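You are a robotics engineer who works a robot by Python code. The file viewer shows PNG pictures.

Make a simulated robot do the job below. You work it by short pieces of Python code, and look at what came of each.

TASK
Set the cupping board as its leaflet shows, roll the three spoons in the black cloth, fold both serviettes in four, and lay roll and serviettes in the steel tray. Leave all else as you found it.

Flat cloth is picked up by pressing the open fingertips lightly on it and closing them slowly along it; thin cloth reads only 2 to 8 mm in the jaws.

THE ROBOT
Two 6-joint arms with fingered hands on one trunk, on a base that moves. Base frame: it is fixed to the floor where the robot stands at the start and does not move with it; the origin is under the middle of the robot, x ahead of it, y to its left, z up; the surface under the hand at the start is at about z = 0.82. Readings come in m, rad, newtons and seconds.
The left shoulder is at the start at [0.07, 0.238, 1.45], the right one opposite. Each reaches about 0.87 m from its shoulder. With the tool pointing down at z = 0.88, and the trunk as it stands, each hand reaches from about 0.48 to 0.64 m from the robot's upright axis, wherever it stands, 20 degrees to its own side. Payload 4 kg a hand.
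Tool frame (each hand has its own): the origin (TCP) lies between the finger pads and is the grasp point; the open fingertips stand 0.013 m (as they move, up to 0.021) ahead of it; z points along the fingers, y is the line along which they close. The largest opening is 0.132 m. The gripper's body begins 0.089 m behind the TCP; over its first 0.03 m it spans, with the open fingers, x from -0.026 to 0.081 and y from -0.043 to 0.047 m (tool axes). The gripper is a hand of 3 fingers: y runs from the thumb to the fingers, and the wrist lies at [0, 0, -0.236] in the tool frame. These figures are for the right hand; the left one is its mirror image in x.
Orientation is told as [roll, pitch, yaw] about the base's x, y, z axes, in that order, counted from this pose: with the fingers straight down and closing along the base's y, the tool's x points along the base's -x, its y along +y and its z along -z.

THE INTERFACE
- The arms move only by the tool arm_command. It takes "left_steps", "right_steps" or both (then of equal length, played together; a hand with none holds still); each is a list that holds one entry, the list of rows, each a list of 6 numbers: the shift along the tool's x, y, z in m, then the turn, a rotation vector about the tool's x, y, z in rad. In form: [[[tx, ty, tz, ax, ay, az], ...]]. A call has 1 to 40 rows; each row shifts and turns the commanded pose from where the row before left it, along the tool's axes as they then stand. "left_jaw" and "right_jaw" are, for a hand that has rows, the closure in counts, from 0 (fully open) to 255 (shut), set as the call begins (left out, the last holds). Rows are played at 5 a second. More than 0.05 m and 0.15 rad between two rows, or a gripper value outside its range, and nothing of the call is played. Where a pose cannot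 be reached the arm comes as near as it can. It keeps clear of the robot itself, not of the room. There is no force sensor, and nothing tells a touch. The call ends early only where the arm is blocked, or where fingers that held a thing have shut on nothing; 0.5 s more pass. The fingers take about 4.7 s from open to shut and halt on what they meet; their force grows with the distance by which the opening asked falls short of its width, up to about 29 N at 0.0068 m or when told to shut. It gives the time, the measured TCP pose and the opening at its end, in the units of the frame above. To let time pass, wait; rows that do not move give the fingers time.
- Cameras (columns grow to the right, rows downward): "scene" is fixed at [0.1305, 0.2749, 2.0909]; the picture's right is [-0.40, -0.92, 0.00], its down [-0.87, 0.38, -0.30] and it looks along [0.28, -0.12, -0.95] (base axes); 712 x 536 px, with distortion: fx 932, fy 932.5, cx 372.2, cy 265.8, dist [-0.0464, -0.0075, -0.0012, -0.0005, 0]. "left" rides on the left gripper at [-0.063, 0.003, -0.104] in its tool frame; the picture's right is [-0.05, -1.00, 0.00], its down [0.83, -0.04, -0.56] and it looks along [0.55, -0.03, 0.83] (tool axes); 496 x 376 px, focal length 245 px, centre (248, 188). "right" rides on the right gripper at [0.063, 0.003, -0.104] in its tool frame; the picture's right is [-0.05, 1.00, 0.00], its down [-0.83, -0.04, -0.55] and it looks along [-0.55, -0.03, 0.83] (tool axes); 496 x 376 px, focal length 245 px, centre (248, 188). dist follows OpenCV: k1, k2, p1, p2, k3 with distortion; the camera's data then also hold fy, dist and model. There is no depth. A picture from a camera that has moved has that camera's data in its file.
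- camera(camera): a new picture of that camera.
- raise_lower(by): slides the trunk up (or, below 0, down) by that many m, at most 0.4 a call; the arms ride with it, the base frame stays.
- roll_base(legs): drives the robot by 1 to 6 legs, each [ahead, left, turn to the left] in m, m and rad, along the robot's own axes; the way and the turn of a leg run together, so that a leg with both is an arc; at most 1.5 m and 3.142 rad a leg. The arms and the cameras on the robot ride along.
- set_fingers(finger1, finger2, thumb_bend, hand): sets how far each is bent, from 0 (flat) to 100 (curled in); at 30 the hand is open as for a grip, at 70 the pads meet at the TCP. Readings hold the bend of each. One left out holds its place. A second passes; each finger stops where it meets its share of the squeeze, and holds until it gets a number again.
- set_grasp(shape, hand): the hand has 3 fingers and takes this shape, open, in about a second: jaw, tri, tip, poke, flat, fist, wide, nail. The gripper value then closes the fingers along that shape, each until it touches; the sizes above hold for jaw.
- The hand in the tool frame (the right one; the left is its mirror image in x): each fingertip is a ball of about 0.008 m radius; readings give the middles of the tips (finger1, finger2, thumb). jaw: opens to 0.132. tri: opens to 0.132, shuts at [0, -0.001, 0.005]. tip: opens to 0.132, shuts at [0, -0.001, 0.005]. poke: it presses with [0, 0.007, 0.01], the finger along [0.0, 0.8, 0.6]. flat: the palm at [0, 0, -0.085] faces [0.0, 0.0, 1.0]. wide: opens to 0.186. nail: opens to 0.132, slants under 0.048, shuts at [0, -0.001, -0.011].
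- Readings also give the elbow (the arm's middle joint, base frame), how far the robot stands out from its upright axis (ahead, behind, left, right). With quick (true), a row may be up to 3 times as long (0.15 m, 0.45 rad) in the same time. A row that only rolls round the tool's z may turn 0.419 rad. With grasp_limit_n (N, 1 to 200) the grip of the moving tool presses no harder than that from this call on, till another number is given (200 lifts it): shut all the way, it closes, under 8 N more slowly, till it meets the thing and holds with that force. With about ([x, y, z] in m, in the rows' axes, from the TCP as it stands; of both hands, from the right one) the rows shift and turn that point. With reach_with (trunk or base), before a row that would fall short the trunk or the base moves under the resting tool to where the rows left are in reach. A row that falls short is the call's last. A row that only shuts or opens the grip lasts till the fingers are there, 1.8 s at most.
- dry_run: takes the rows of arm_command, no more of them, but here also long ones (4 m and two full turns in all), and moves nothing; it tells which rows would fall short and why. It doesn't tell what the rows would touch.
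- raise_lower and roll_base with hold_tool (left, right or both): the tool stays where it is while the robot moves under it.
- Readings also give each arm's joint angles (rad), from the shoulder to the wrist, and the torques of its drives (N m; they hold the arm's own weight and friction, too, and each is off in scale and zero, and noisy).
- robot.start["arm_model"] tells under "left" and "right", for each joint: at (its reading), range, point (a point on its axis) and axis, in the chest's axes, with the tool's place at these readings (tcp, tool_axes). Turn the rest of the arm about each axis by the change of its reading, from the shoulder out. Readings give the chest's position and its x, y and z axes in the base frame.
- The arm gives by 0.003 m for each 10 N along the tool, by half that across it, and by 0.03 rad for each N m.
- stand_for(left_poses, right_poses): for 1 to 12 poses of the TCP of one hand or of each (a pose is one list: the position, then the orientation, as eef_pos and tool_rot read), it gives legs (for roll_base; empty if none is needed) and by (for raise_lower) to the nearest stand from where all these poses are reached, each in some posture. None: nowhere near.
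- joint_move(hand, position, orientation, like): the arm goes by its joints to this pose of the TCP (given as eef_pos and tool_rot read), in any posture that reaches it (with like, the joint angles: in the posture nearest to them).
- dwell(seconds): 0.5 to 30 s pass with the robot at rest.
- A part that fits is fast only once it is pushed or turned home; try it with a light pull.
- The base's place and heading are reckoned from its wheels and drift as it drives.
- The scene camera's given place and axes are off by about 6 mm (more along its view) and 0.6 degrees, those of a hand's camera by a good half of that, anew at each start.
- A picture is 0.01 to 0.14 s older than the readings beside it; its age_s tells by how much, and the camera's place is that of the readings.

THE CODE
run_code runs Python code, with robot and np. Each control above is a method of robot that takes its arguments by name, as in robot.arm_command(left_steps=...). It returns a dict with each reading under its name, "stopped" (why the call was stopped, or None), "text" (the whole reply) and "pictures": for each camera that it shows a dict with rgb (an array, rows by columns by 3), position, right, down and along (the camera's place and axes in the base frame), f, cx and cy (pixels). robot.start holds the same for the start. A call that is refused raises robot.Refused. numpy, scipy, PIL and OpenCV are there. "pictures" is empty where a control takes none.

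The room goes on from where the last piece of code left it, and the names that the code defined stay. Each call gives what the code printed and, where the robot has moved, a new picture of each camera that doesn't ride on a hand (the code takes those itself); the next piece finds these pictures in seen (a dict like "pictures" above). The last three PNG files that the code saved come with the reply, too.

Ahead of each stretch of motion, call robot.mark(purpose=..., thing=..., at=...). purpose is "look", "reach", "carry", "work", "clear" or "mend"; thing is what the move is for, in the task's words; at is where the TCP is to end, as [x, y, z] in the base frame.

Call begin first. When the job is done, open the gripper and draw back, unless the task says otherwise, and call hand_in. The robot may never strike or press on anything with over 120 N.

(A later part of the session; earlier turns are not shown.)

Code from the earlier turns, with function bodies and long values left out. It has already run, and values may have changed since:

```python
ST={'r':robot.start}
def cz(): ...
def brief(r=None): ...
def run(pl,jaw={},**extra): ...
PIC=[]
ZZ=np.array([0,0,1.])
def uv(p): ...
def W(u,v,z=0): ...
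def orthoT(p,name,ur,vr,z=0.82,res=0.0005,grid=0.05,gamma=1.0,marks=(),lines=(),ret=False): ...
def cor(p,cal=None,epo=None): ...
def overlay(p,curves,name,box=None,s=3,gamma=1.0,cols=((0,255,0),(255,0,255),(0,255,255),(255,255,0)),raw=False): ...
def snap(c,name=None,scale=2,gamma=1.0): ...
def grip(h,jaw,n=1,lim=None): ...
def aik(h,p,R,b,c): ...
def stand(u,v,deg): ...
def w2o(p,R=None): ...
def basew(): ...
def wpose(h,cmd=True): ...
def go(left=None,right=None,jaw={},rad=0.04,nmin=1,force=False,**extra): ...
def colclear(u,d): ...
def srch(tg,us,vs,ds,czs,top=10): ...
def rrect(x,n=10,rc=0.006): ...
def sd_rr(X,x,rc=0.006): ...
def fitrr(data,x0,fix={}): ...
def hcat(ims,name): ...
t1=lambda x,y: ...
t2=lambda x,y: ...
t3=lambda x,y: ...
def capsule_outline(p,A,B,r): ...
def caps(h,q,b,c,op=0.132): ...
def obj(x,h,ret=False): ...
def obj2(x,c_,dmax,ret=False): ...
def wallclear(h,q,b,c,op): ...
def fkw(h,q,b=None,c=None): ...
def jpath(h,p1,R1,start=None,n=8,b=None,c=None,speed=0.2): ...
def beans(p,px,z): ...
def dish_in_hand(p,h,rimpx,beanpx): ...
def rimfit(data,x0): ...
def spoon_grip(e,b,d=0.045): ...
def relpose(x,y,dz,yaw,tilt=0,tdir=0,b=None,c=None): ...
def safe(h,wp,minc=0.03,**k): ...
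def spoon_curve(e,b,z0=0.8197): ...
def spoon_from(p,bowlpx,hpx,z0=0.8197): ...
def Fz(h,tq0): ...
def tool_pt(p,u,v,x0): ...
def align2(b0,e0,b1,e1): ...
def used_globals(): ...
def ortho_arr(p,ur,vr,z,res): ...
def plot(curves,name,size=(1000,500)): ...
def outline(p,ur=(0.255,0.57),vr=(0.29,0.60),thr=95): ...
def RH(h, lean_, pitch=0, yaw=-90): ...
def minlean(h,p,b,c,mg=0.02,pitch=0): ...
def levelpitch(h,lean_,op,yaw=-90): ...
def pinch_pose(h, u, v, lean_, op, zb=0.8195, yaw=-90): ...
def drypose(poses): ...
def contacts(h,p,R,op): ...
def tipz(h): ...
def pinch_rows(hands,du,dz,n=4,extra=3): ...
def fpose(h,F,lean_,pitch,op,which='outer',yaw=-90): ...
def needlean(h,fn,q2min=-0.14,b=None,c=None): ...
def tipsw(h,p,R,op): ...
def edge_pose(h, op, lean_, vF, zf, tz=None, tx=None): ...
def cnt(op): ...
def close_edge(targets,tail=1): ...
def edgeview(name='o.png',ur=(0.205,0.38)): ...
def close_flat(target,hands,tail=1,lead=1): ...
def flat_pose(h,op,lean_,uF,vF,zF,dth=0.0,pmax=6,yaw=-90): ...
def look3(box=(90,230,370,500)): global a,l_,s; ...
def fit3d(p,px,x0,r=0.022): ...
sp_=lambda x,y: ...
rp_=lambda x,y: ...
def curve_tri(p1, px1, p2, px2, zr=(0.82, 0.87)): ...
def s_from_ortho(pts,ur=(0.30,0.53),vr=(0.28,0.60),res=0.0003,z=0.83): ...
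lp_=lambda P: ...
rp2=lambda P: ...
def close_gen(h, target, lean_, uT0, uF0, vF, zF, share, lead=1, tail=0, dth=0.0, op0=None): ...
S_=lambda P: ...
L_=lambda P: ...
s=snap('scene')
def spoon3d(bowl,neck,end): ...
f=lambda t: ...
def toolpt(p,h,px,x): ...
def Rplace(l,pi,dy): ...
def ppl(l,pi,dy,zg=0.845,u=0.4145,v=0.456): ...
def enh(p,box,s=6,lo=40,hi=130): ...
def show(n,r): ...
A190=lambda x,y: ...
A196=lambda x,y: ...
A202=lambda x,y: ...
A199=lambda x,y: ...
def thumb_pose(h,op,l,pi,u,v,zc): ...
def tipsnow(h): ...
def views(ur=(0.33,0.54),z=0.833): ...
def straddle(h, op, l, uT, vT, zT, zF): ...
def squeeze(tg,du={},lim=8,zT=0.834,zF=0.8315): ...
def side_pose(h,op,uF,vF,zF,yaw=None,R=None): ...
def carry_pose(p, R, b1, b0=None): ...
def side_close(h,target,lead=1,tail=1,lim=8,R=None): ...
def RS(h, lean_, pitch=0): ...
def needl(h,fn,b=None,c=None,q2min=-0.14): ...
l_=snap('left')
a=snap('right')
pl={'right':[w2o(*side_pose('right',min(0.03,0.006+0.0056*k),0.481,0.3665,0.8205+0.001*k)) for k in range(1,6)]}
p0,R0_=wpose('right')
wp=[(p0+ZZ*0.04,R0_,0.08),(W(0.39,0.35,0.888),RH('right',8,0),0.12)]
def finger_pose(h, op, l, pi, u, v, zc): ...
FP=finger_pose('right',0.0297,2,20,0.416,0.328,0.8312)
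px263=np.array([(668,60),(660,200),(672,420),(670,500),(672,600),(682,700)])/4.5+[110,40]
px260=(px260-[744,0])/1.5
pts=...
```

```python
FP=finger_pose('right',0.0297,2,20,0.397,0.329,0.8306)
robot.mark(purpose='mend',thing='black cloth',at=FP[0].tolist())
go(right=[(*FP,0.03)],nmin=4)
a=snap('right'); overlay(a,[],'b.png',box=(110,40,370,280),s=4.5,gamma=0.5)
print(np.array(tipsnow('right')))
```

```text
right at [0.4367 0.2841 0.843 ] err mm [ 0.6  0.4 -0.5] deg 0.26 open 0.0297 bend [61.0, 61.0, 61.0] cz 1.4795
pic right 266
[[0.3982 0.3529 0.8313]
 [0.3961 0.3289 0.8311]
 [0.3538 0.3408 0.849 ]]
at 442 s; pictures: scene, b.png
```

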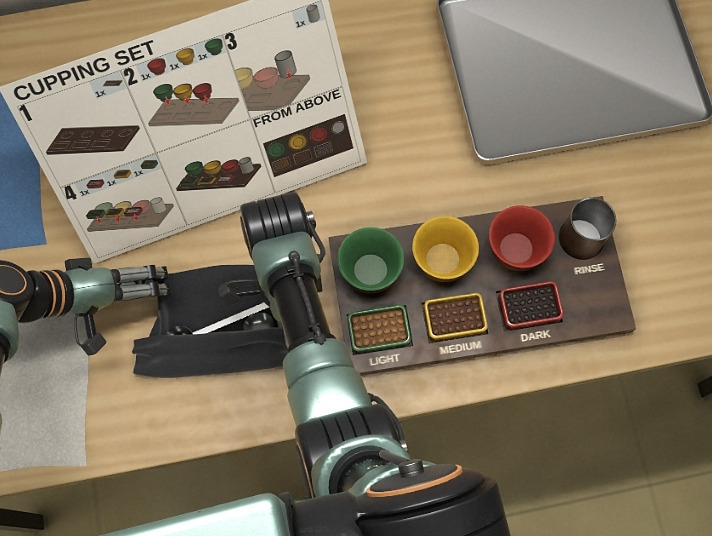

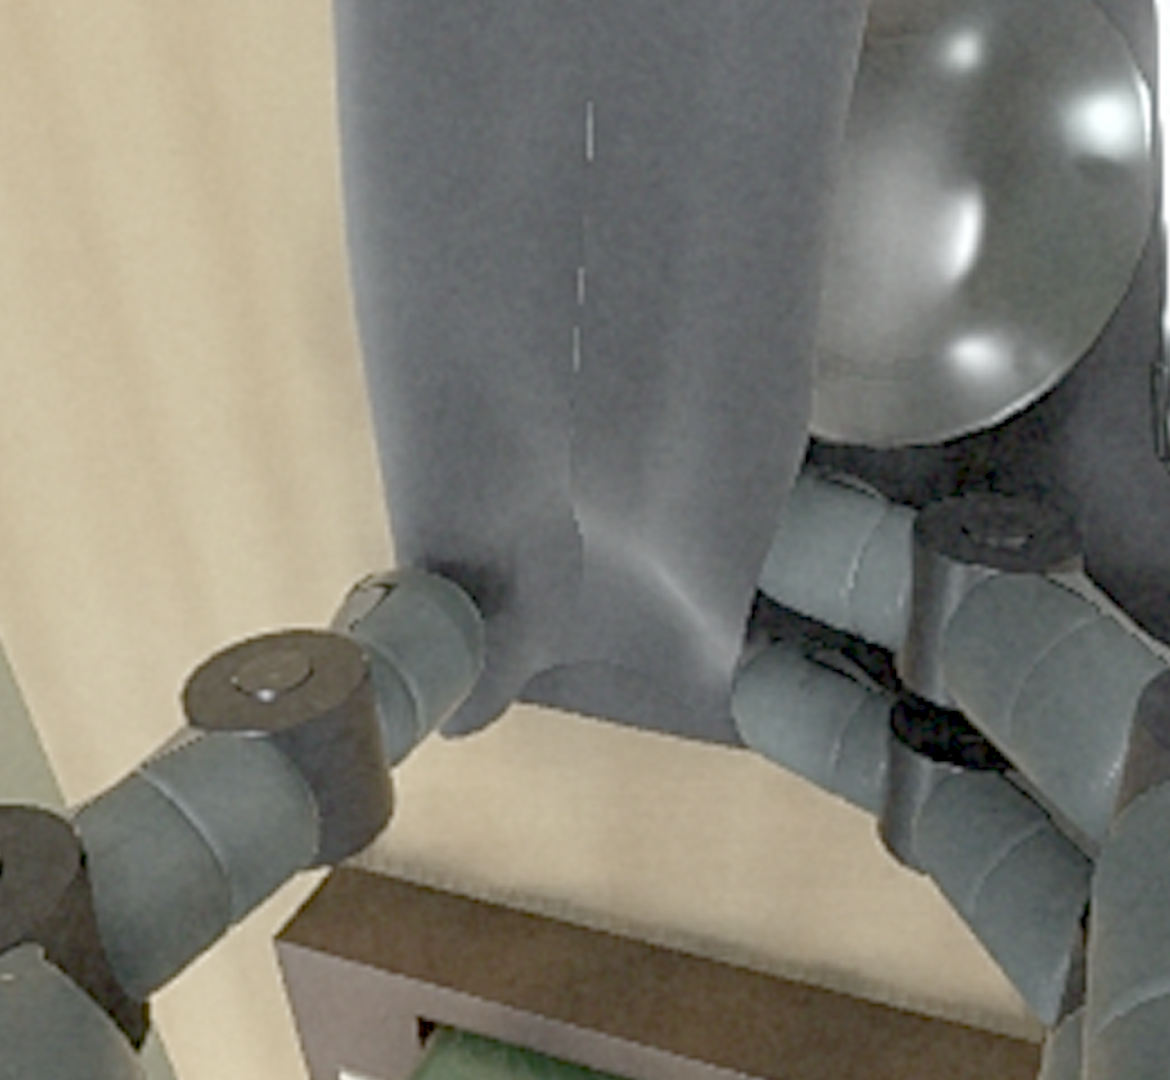

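```python
o0=ST['r']['right_opening']; n=4
pl={'right':[w2o(*finger_pose('right',max(0.012,o0-0.0056*(k+0.5)),2,20-1.5*k,0.397,0.328,0.8306+0.0005*k)) for k in range(1,n+1)]}
run(pl,{'right':cnt(0.013)},grasp_limit_n=8)
a=snap('right'); overlay(a,[],'b.png',box=(110,40,370,280),s=4.5,gamma=0.5)
print(np.array(tipsnow('right')))
```

```text
right at [0.4435 0.2816 0.8415] err mm [0.3 0.  0.3] deg 0.29 open 0.0114 bend [70.0, 70.0, 67.0] cz 1.4795
pic right 267
[[0.3927 0.3528 0.8364]
 [0.392  0.3284 0.8357]
 [0.3751 0.3407 0.8432]]
at 443 s; pictures: scene, b.png
```

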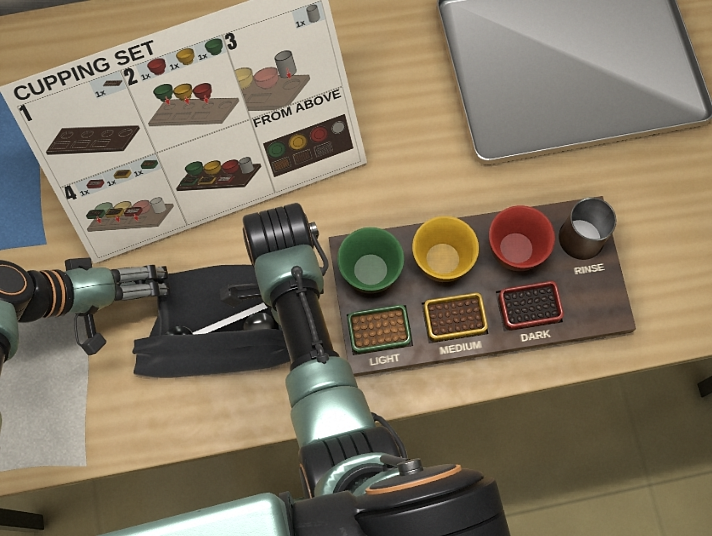

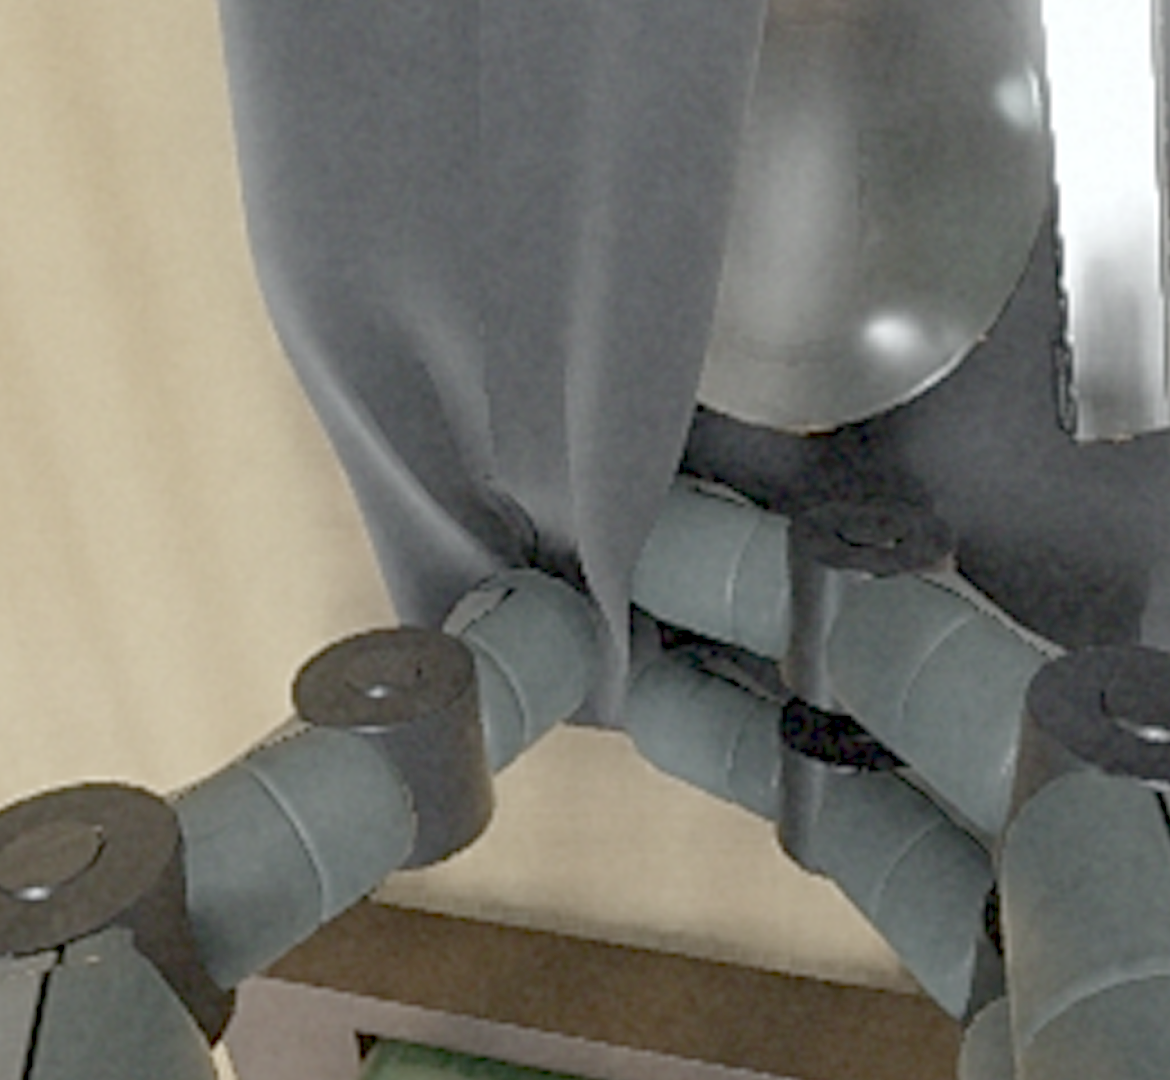

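```python
grip('right',255,1,lim=8)
p0,R0_=wpose('right')
PP=W(0.335,0.338,0.866)
robot.mark(purpose='mend',thing='black cloth',at=PP.tolist())
go(right=[(W(0.372,0.340,0.866),RH('right',3,6),0.04),(PP,RH('right',6,-5),0.04)],rad=0.012,nmin=8)
look3((90,230,370,500))
overlay(a,[],'b.png',box=(140,0,400,260),s=4.2,gamma=0.5)
```

```text
grip right t 443.8 open 0.0062 bend [71.0, 72.0, 69.0] tips [[0.0123, 0.0054, 0.0026], [-0.012, 0.0064, 0.0033], [0.0002, -0.0073, 0.0025]] None
  right at [0.3938 0.2882 0.8666] err mm [-0.1  0.3  0.6] deg 0.23 open 0.0 bend [71.0, 71.0, 71.0] cz 1.4795
pic right 268
pic left 269
pic scene 270
at 446 s; pictures: scene, a.png, s.png, b.png
```

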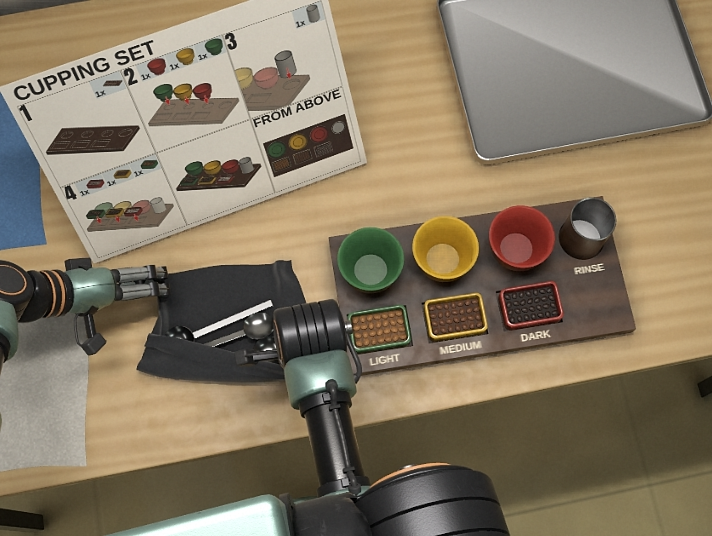

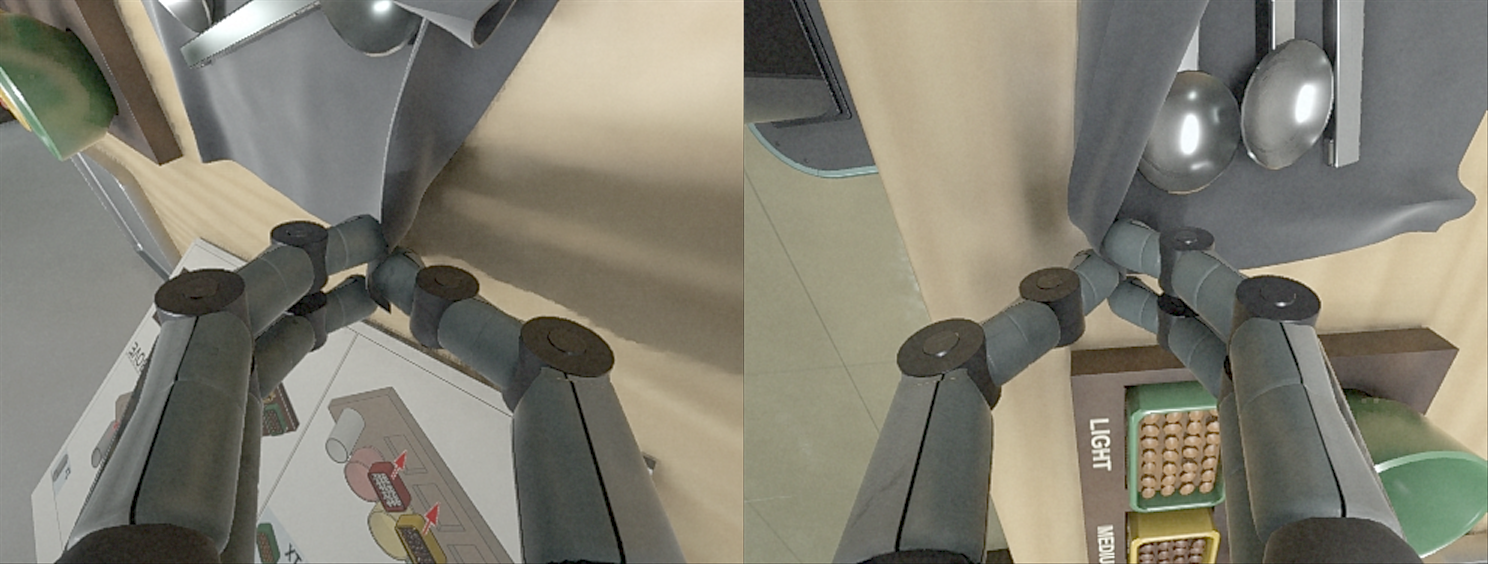

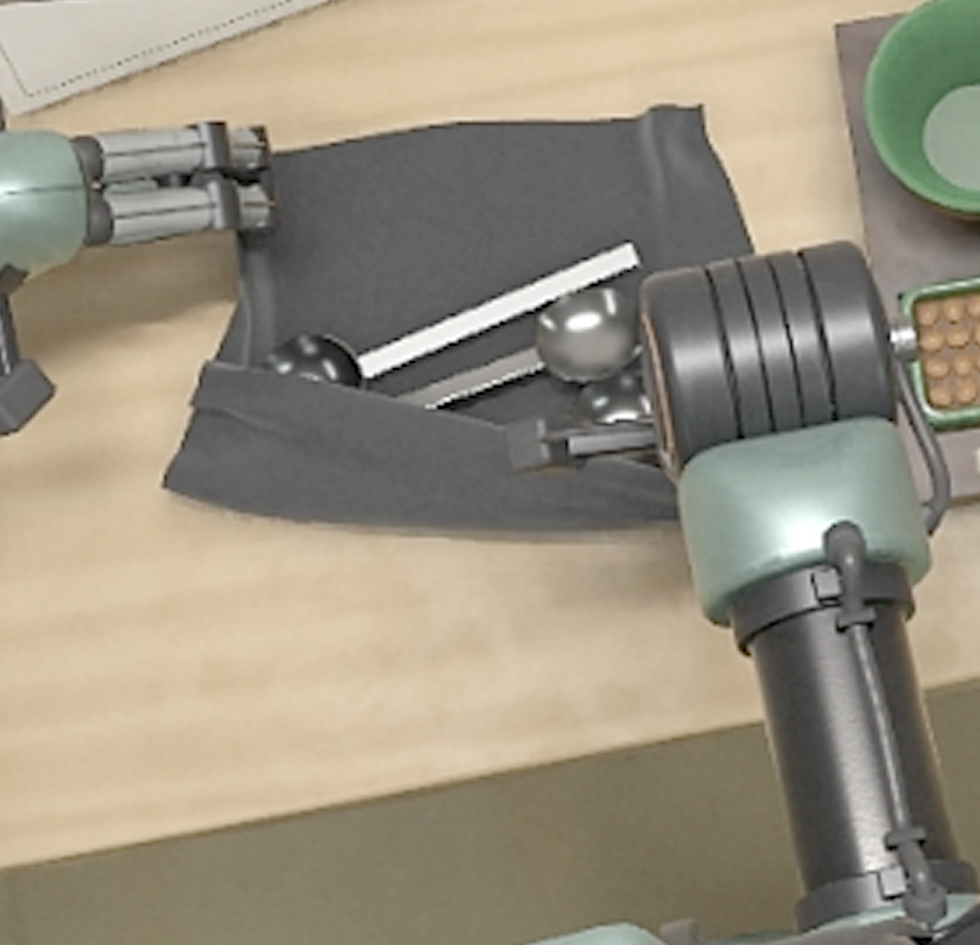

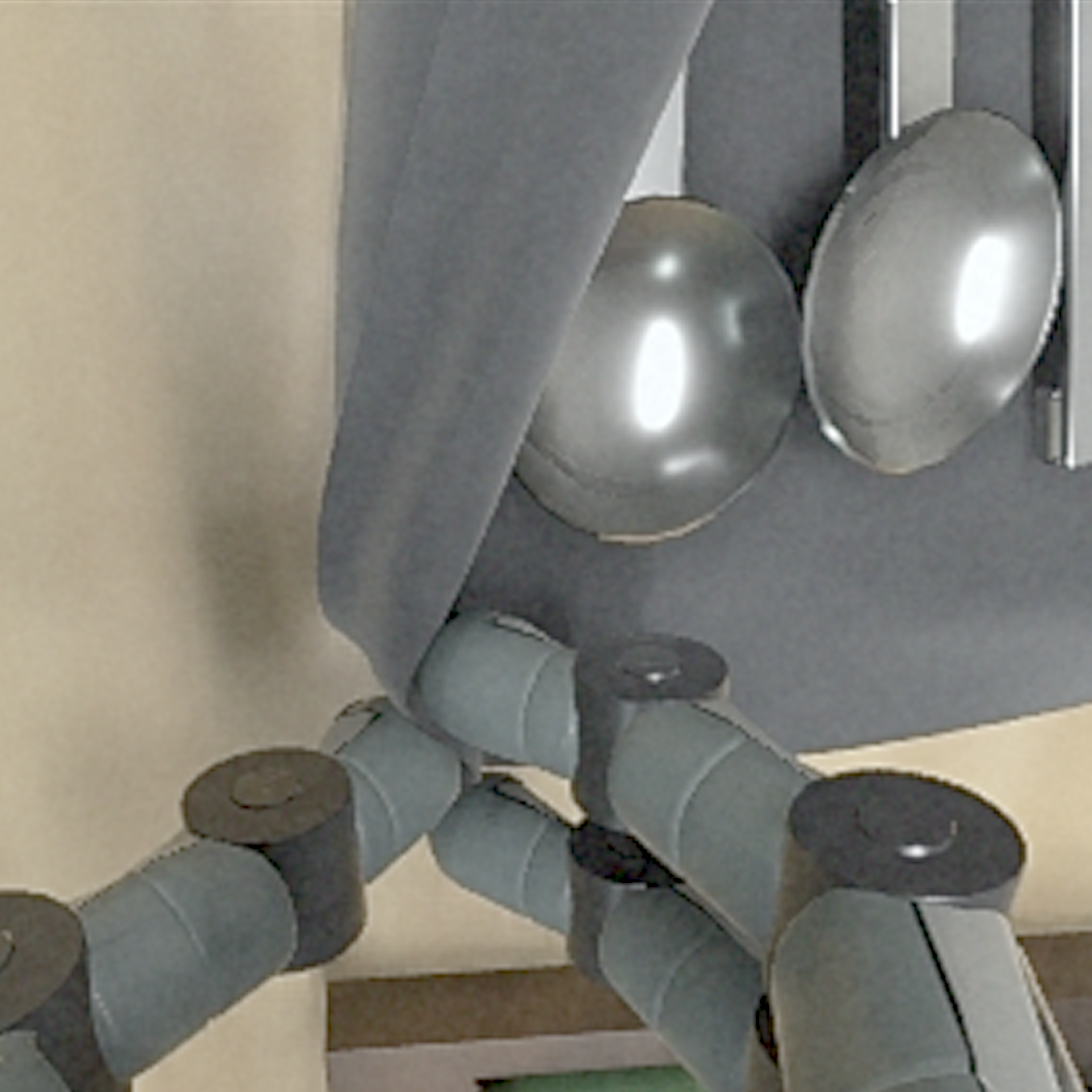

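```python
p1=np.array([(625,203),(680,197),(740,222),(785,280),(803,350),(792,420),(750,490),(690,533),(630,543),(570,528),(525,487)])/4.2+[140,0]
p2=np.array([(965,107),(1020,128),(1055,190),(1062,260),(1045,335),(1000,410),(940,462),(890,472),(840,450),(810,400),(804,320),(825,225),(880,150),(925,117)])/4.2+[140,0]
for nm,pts,c in (('b1',p1,W(0.37,0.376,0.832)),('b2',p2,W(0.405,0.386,0.834))):
    for x0 in ([0,0],[0.3,0]):
        x,e=fit3d(a,pts,np.r_[c,x0]); print(nm,uv(x[:3]),x[2].round(4),'n',uv(np.array([x[3],x[4],0])).round(2),round(e,1))
orthoT(cor(s),'s.png',(0.31,0.53),(0.29,0.60),z=0.831,res=0.00025,grid=0.01,gamma=0.5)
orthoT(cor(a),'a.png',(0.32,0.48),(0.30,0.44),z=0.831,res=0.00015,grid=0.01,gamma=0.5)
overlay(l_,[],'b.png',box=(100,0,400,150),s=4.5,gamma=0.5)
```

```text
b1 [0.3696 0.3786] 0.8299 n [0.09 0.05] 0.6
b1 [0.3696 0.3786] 0.8299 n [0.09 0.05] 0.6
b2 [0.4079 0.3863] 0.8308 n [ 0.32 -0.  ] 1.1
b2 [0.4079 0.3863] 0.8308 n [ 0.32 -0.  ] 1.1
at 446 s; pictures: s.png, a.png, b.png
```

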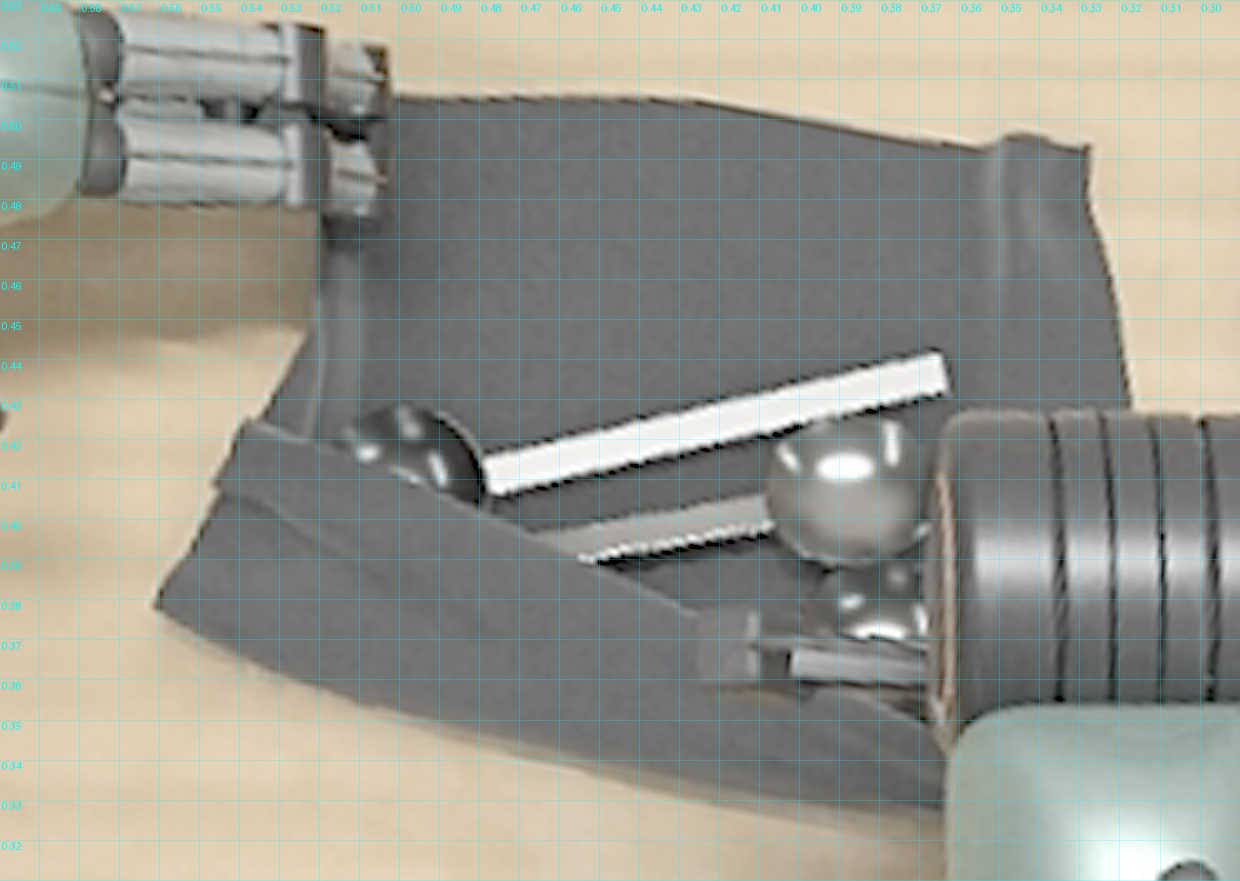

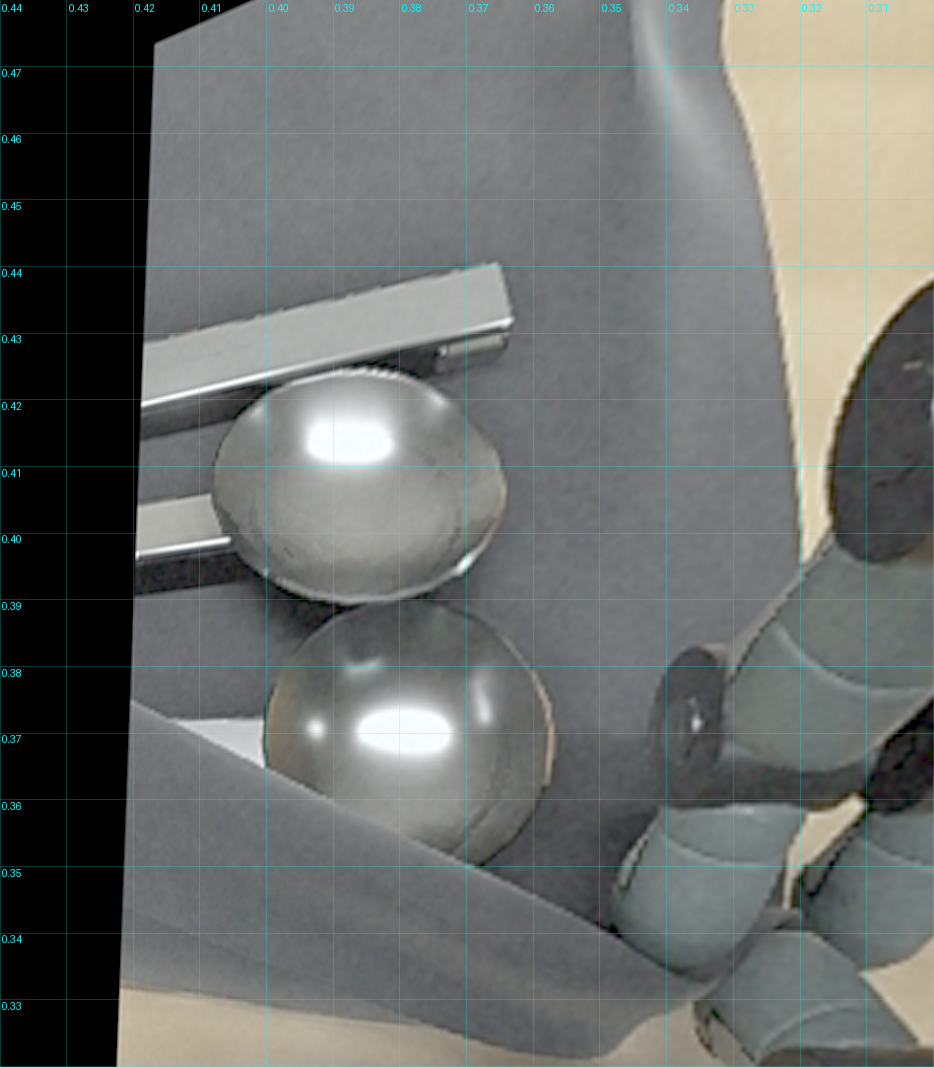

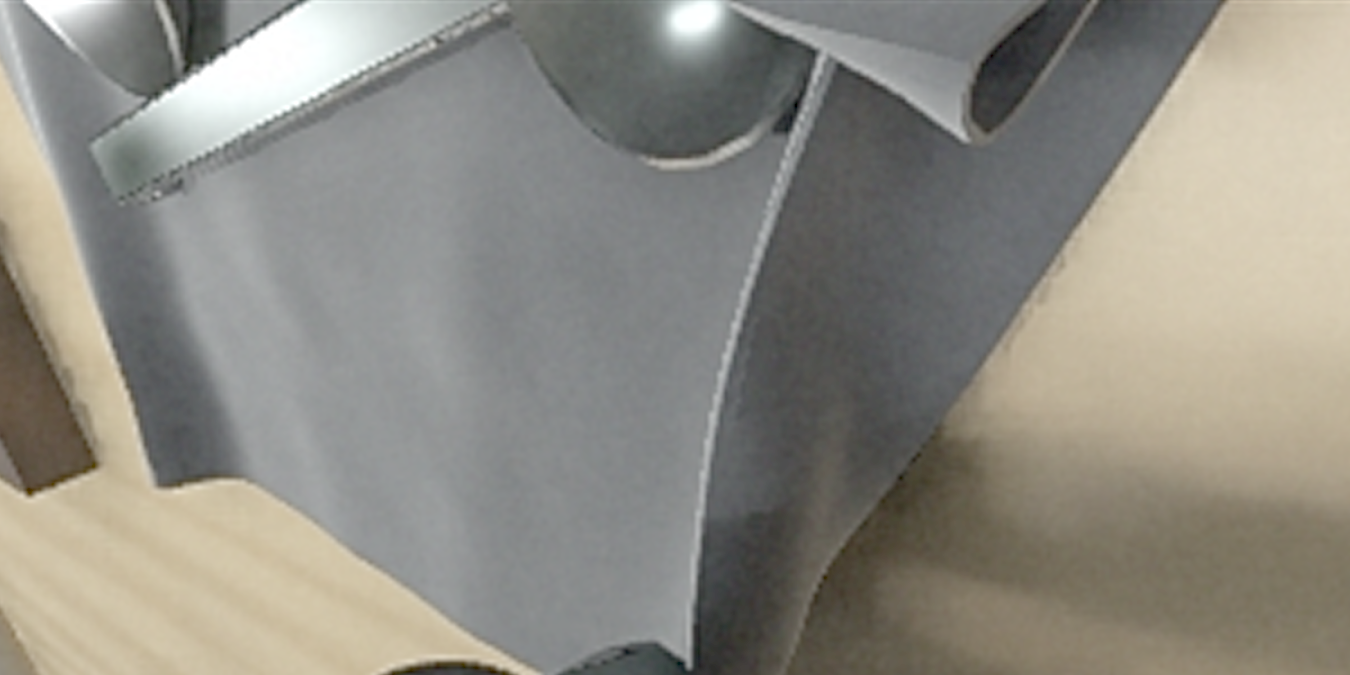

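```python
PP=W(0.322,0.347,0.847)
print(needlean('right',lambda l:(PP,RH('right',l,-5)))[0])
robot.mark(purpose='mend',thing='black cloth',at=PP.tolist())
go(right=[(W(0.325,0.345,0.858),RH('right',7,-5),0.04),(PP,RH('right',7,-5),0.04)],rad=0.008,nmin=4)
grip('right',cnt(0.026),1)
for pi in (-10,0,10,15): print(pi,needlean('right',lambda l:(W(0.40,0.425,0.82),RH('right',l,pi)))[0],needlean('right',lambda l:(W(0.375,0.40,0.825),RH('right',l,pi)))[0])
wp=[(PP+ZZ*0.035,RH('right',7,-5),0.06),(W(0.392,0.415,0.885),RH('right',17,5),0.1)]
robot.mark(purpose='mend',thing='spoon',at=wp[-1][0].tolist())
go(right=wp,rad=0.02)
look3((90,230,370,500))
orthoT(cor(a),'b.png',(0.29,0.47),(0.30,0.53),z=0.831,res=0.0002,grid=0.01,gamma=0.5)
```

```text
7.5
  right at [0.3827 0.299  0.8473] err mm [0.2 0.1 0.3] deg 0.39 open 0.0 bend [71.0, 71.0, 71.0] cz 1.4795
 grip right t 448.4 open 0.0266 bend [62.0, 62.0, 62.0] tips [[0.0122, 0.0205, 0.0055], [-0.0119, 0.0207, 0.0053], [-0.0006, -0.0212, 0.0028]] None
-10 22.5 18.0
0 20.5 16.0
10 18.0 14.0
15 16.5 12.5
right rows 8 err 0.0000 margins [0.85 0.   0.74 2.73 0.46 2.92] min elbow z 1.163 jump 0.08 q [ 0.05 -0.17  0.    1.43  0.13 -1.55  0.08]
right hand would fall short: row 3, 4, 5, 6, 7, 8 (row 3: the arm would meet the robot's body; short by 0.005 m and 0.0 rad; no clear posture reaches the last pose from here; it does with the base 0.071 m ahead and 0.071 to the left; it does with the tool turned by [0.052, 0.244, 0.07] rad about the base axes; with reach_with the robot looks for a place from which the rows are in reach)
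right fingertips at the last pose, as now bent (base frame): [[0.485, 0.364, 0.882], [0.481, 0.341, 0.875], [0.441, 0.359, 0.883]]
Traceback (most recent call last):
  File "code243", line 9, in <module>
    go(right=wp,rad=0.02)
    ~~^^^^^^^^^^^^^^^^^^^
  File "code16", line 29, in go
    check(pl); print(r['text']); raise RuntimeError('not in reach')
                                 ^^^^^^^^^^^^^^^^^^^^^^^^^^^^^^^^^^
RuntimeError: not in reach
at 448 s; pictures: scene
```

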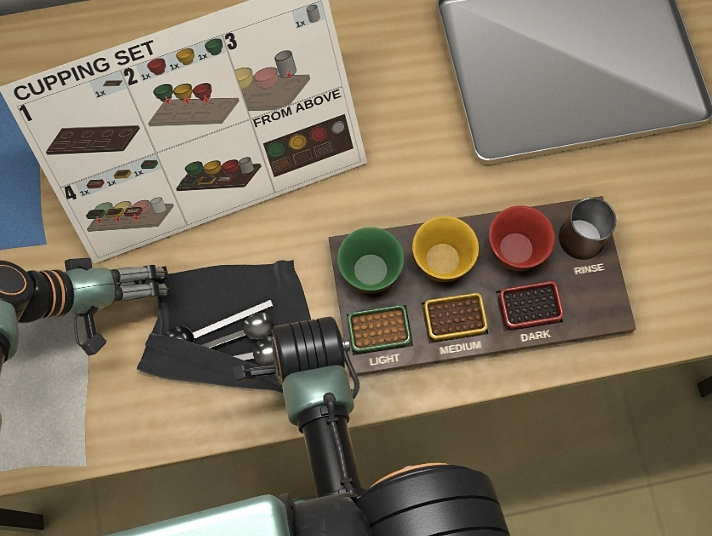

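```python
brief()
for u_,v_,d in ((-0.06,0.55,3.4),(-0.08,0.55,3.4),(-0.10,0.55,3.4),(-0.08,0.565,3.4),(-0.10,0.565,3.4),(-0.08,0.52,9),(-0.10,0.51,9)):
    b=stand(u_,v_,d)
    print(u_,v_,d,[needlean('right',lambda l:(W(uu,vv,zz),RH('right',l,pi)),b=b)[0] for uu,vv,zz,pi in ((0.40,0.425,0.82,0),(0.40,0.425,0.82,10),(0.40,0.425,0.86,5),(0.372,0.40,0.825,0),(0.34,0.345,0.84,-10))])
look3((90,230,370,500))
```

```text
t 448.4 stopped None base [0.0634, 0.4971, -0.105] cz 1.4795 out [0.54, 0.26, 0.3, 0.3]
  left [0.5724, 0.435, 0.8526] [0.766, 0.225, 2.974] open 0.0055 bend [71.0, 71.0, 71.0] q [0.41, -0.134, 0.0, 0.639, 0.785, -1.021, -2.098]
  right [0.3826, 0.2992, 0.8465] [0.091, 0.117, -1.728] open 0.0266 bend [62.0, 62.0, 62.0] q [-0.293, -0.155, 0.0, 1.681, -0.033, -1.292, 0.014]
-0.06 0.55 3.4 [np.float64(4.5), np.float64(1.5), np.float64(5.0), np.float64(0.0), np.float64(0.0)]
-0.08 0.55 3.4 [np.float64(3.0), np.float64(0.5), np.float64(4.0), np.float64(0.0), np.float64(0.0)]
-0.1 0.55 3.4 [np.float64(2.0), np.float64(0.0), np.float64(2.5), np.float64(0.0), np.float64(0.0)]
-0.08 0.565 3.4 [np.float64(0.0), np.float64(0.0), np.float64(0.0), np.float64(0.0), np.float64(0.0)]
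-0.1 0.565 3.4 [np.float64(0.0), np.float64(0.0), np.float64(0.0), np.float64(0.0), np.float64(0.0)]
-0.08 0.52 9 [np.float64(0.0), np.float64(0.0), np.float64(0.0), np.float64(0.0), np.float64(0.0)]
-0.1 0.51 9 [np.float64(0.5), np.float64(0.0), np.float64(0.5), np.float64(0.0), np.float64(0.0)]
pic right 271
pic left 272
pic scene 273
at 448 s; pictures: a.png, s.png
```

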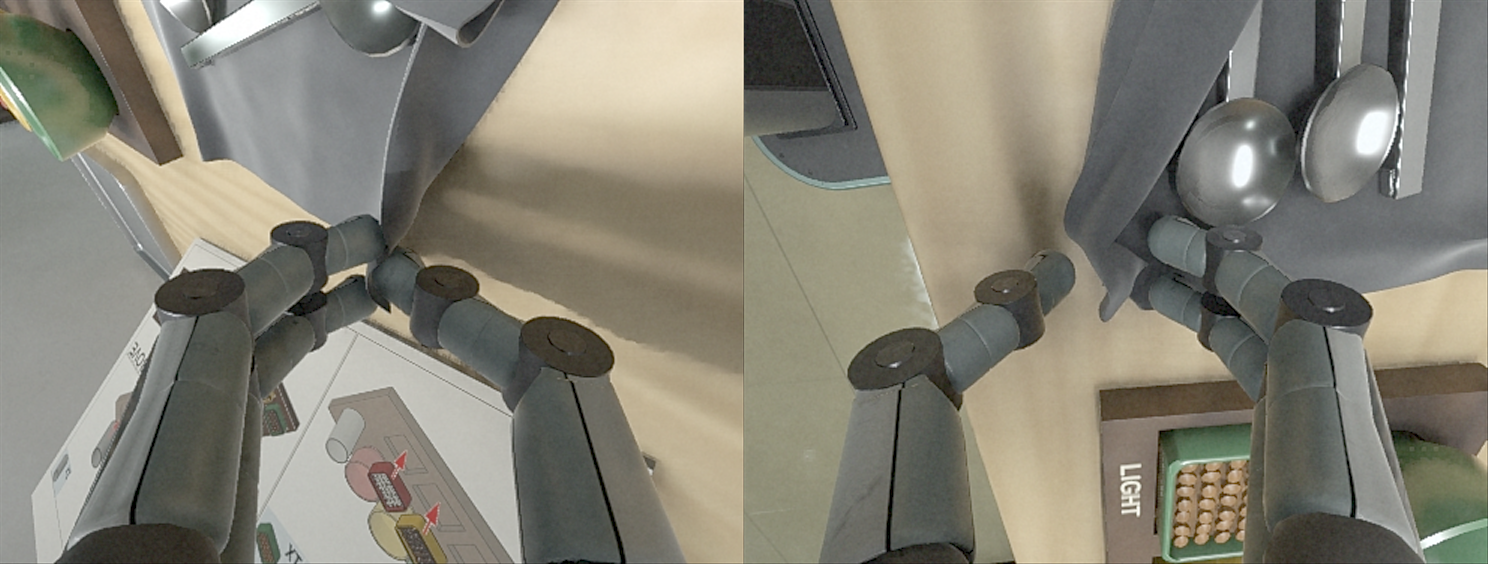

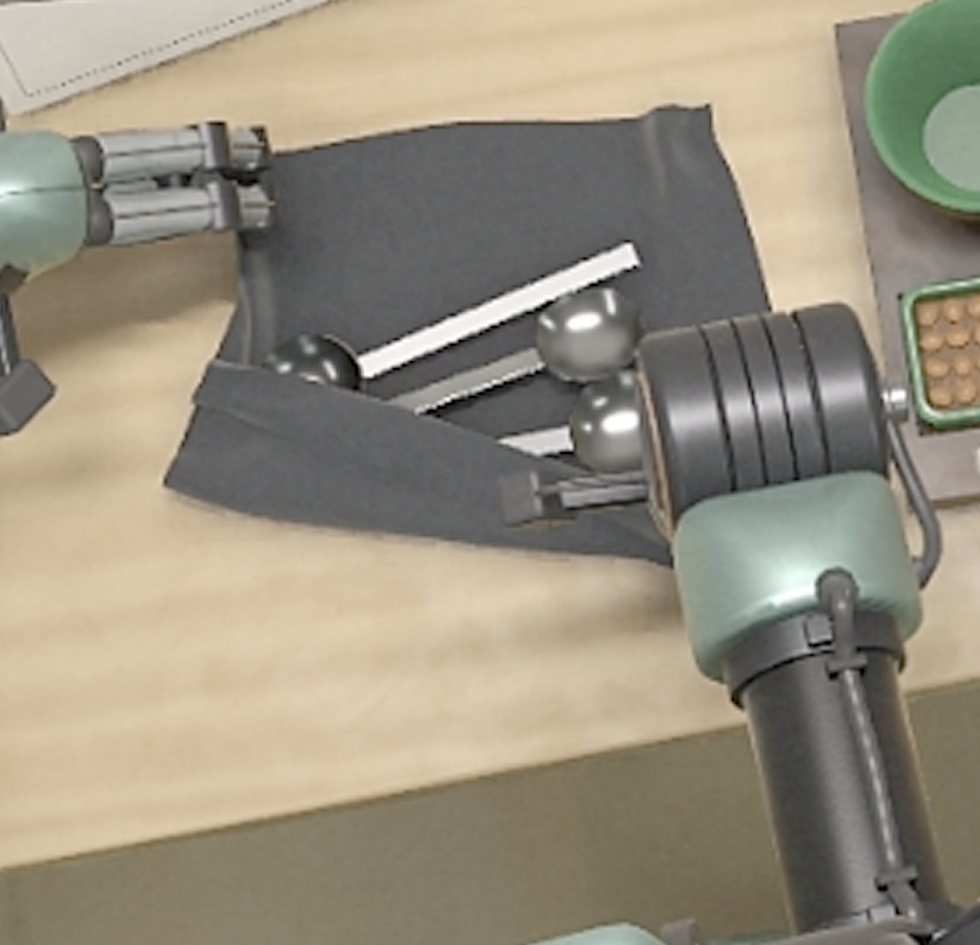

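```python
pl_,Rl_=wpose('left'); pr_,Rr_=wpose('right')
F0=finger_pose('right',0.0266,6,20,0.409,0.326,0.8308); F1=finger_pose('right',0.0266,6,20,0.407,0.348,0.8308)
for F in (F0,F1): print([(uv(t).round(4),t[2].round(4)) for t in tipsw('right',*F,0.0266)],aik('right',*F,basew(),cz()).round(2))
robot.mark(purpose='mend',thing='spoon',at=F0[0].tolist())
go(left=[(W(0.491,0.516,0.85),Rl_,0.02)],right=[(pr_+ZZ*0.026,RH('right',8,-3),0.04)],jaw={'left':cnt(0.022)},nmin=5)
go(left=[(W(0.485,0.535,0.885),Rl_,0.05)],right=[(F0[0]+ZZ*0.025,F0[1],0.08),(*F0,0.04)],rad=0.012)
look3((90,230,370,500))
overlay(a,[],'b.png',box=(110,40,370,280),s=4.5,gamma=0.5)
print(np.array(tipsnow('right')))
```

```text
[(array([0.4099, 0.3499]), np.float64(0.8332)), (array([0.409, 0.326]), np.float64(0.8308)), (array([0.3687, 0.3379]), np.float64(0.8476))] [ 0.29 -0.06  0.    0.99  0.08 -1.62  0.1 ]
[(array([0.4079, 0.3719]), np.float64(0.8332)), (array([0.407, 0.348]), np.float64(0.8308)), (array([0.3667, 0.3599]), np.float64(0.8476))] [ 0.29 -0.1   0.    0.98  0.04 -1.61  0.12]
  left at [0.5765 0.4374 0.8504] err mm [-0.4 -0.6  0.4] deg 0.00 open 0.0218 bend [63.0, 64.0, 64.0] cz 1.4795
  right at [0.3832 0.2995 0.8726] err mm [ 0.7  0.6 -0.4] deg 0.21 open 0.0271 bend [62.0, 62.0, 62.0] cz 1.4795
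  left at [0.574  0.4577 0.8849] err mm [-0.1 -0.  -0.1] deg 0.00 open 0.0218 bend [63.0, 64.0, 64.0] cz 1.4794
  right at [0.4491 0.2781 0.8439] err mm [-0. -0. -0.] deg 0.25 open 0.0271 bend [62.0, 62.0, 62.0] cz 1.4794
pic right 274
pic left 275
pic scene 276
[[0.4098 0.3505 0.8326]
 [0.4083 0.3261 0.8307]
 [0.3702 0.3371 0.8485]]
at 452 s; pictures: scene, a.png, s.png, b.png
```

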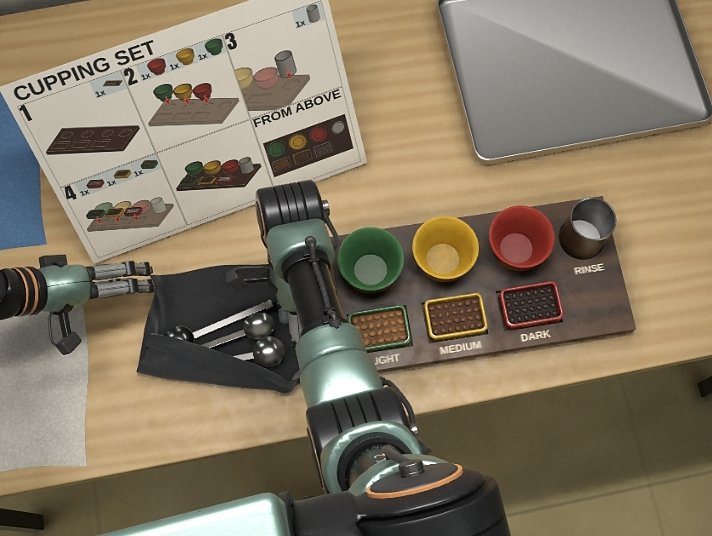

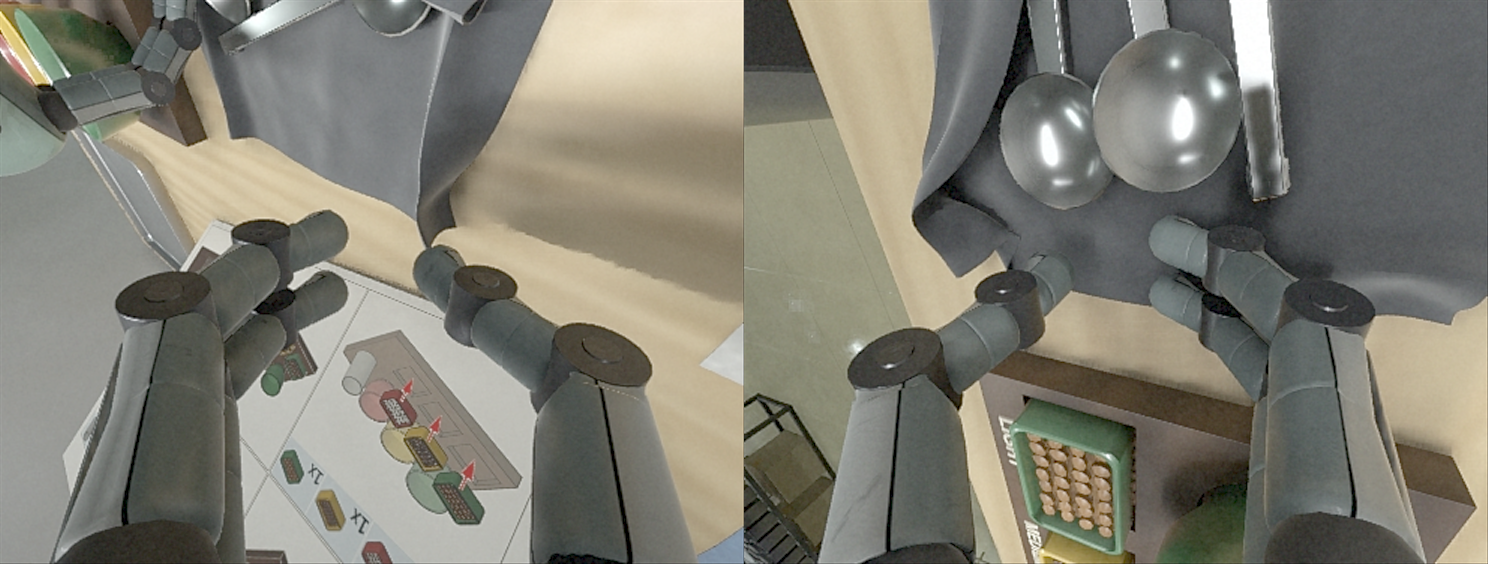

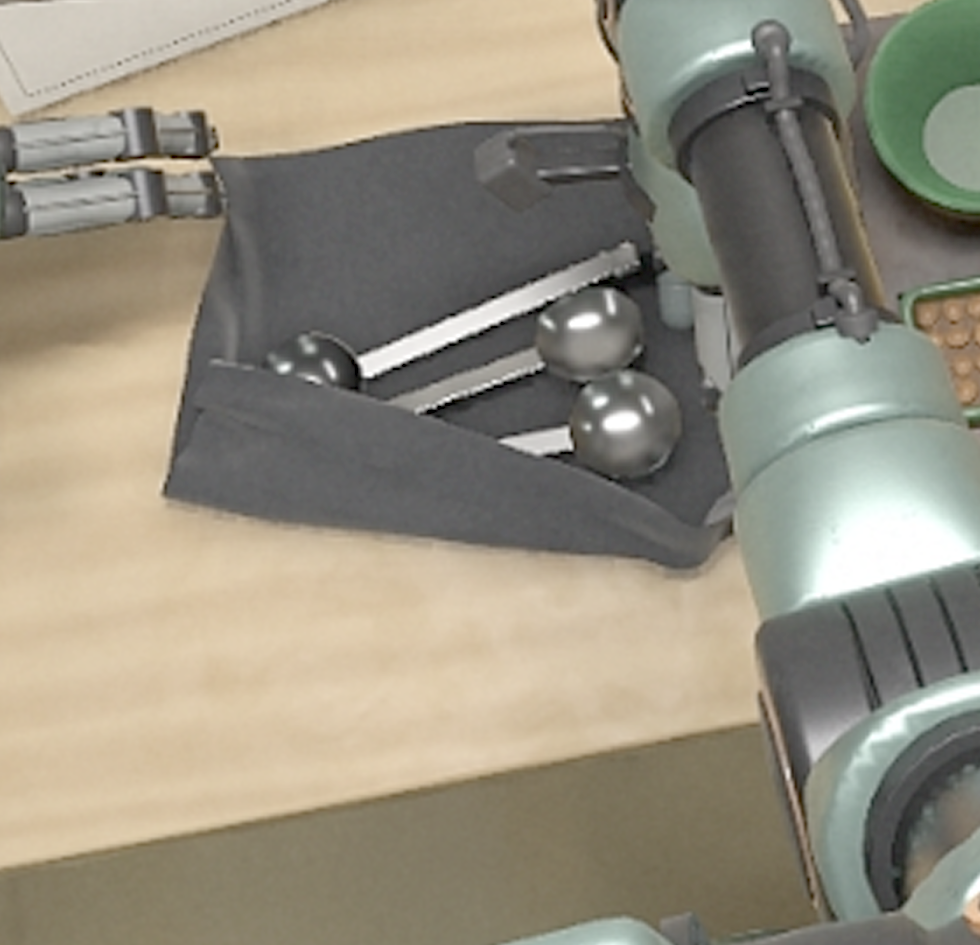

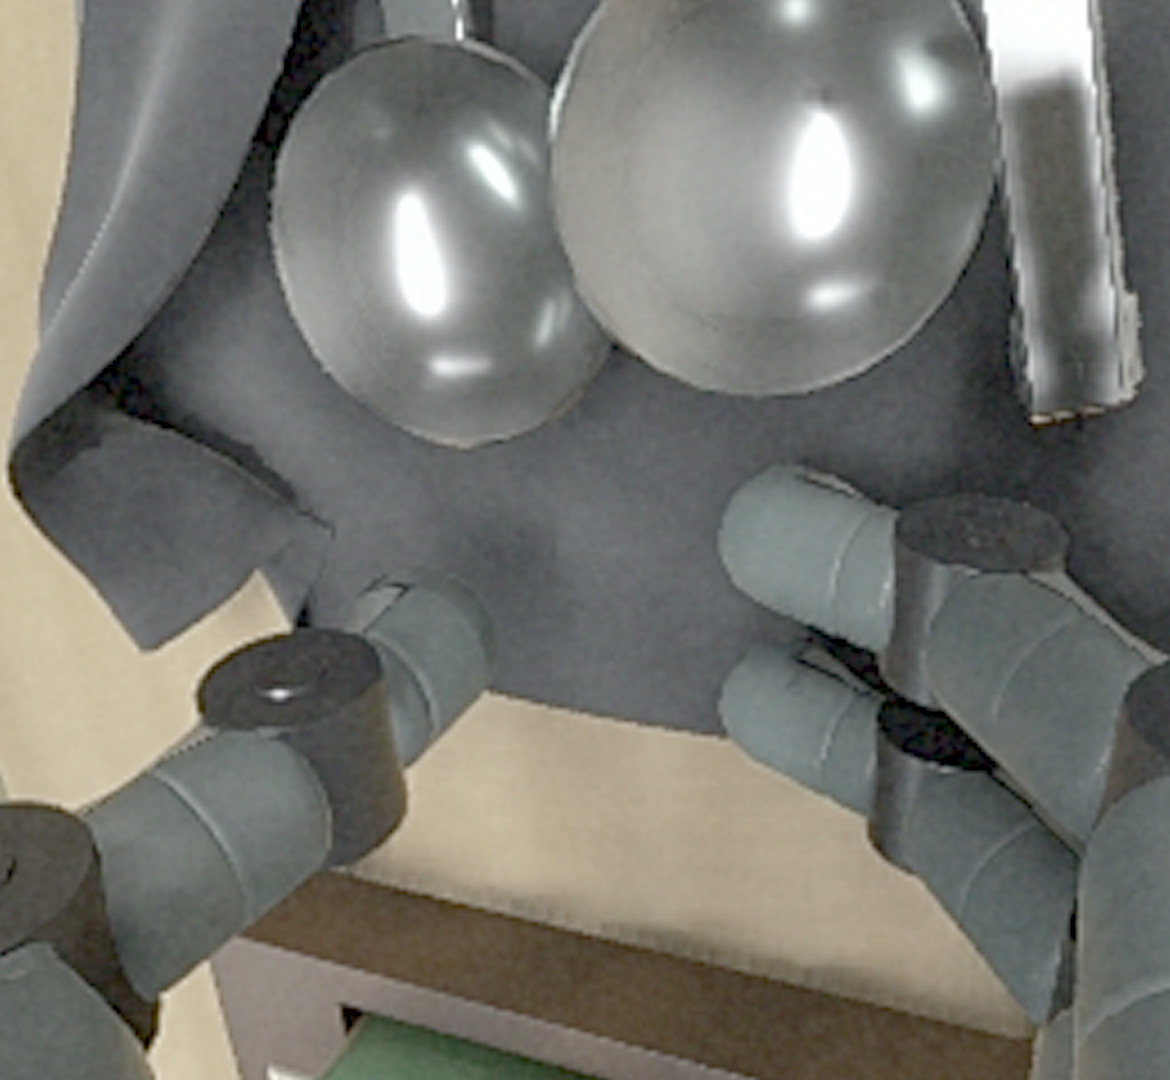

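```python
F1=finger_pose('right',0.027,6,20,0.4045,0.3485,0.8308)
robot.mark(purpose='mend',thing='spoon',at=F1[0].tolist())
go(right=[(*F1,0.025)],nmin=5)
look3((90,230,370,500))
orthoT(cor(s),'b.png',(0.30,0.53),(0.29,0.60),z=0.831,res=0.00025,grid=0.01,gamma=0.5)
```

```text
right at [0.4488 0.3014 0.8436] err mm [ 0.6  0.3 -0.4] deg 0.23 open 0.0271 bend [62.0, 62.0, 62.0] cz 1.4795
pic right 277
pic left 278
pic scene 279
at 454 s; pictures: scene, a.png, s.png, b.png
```

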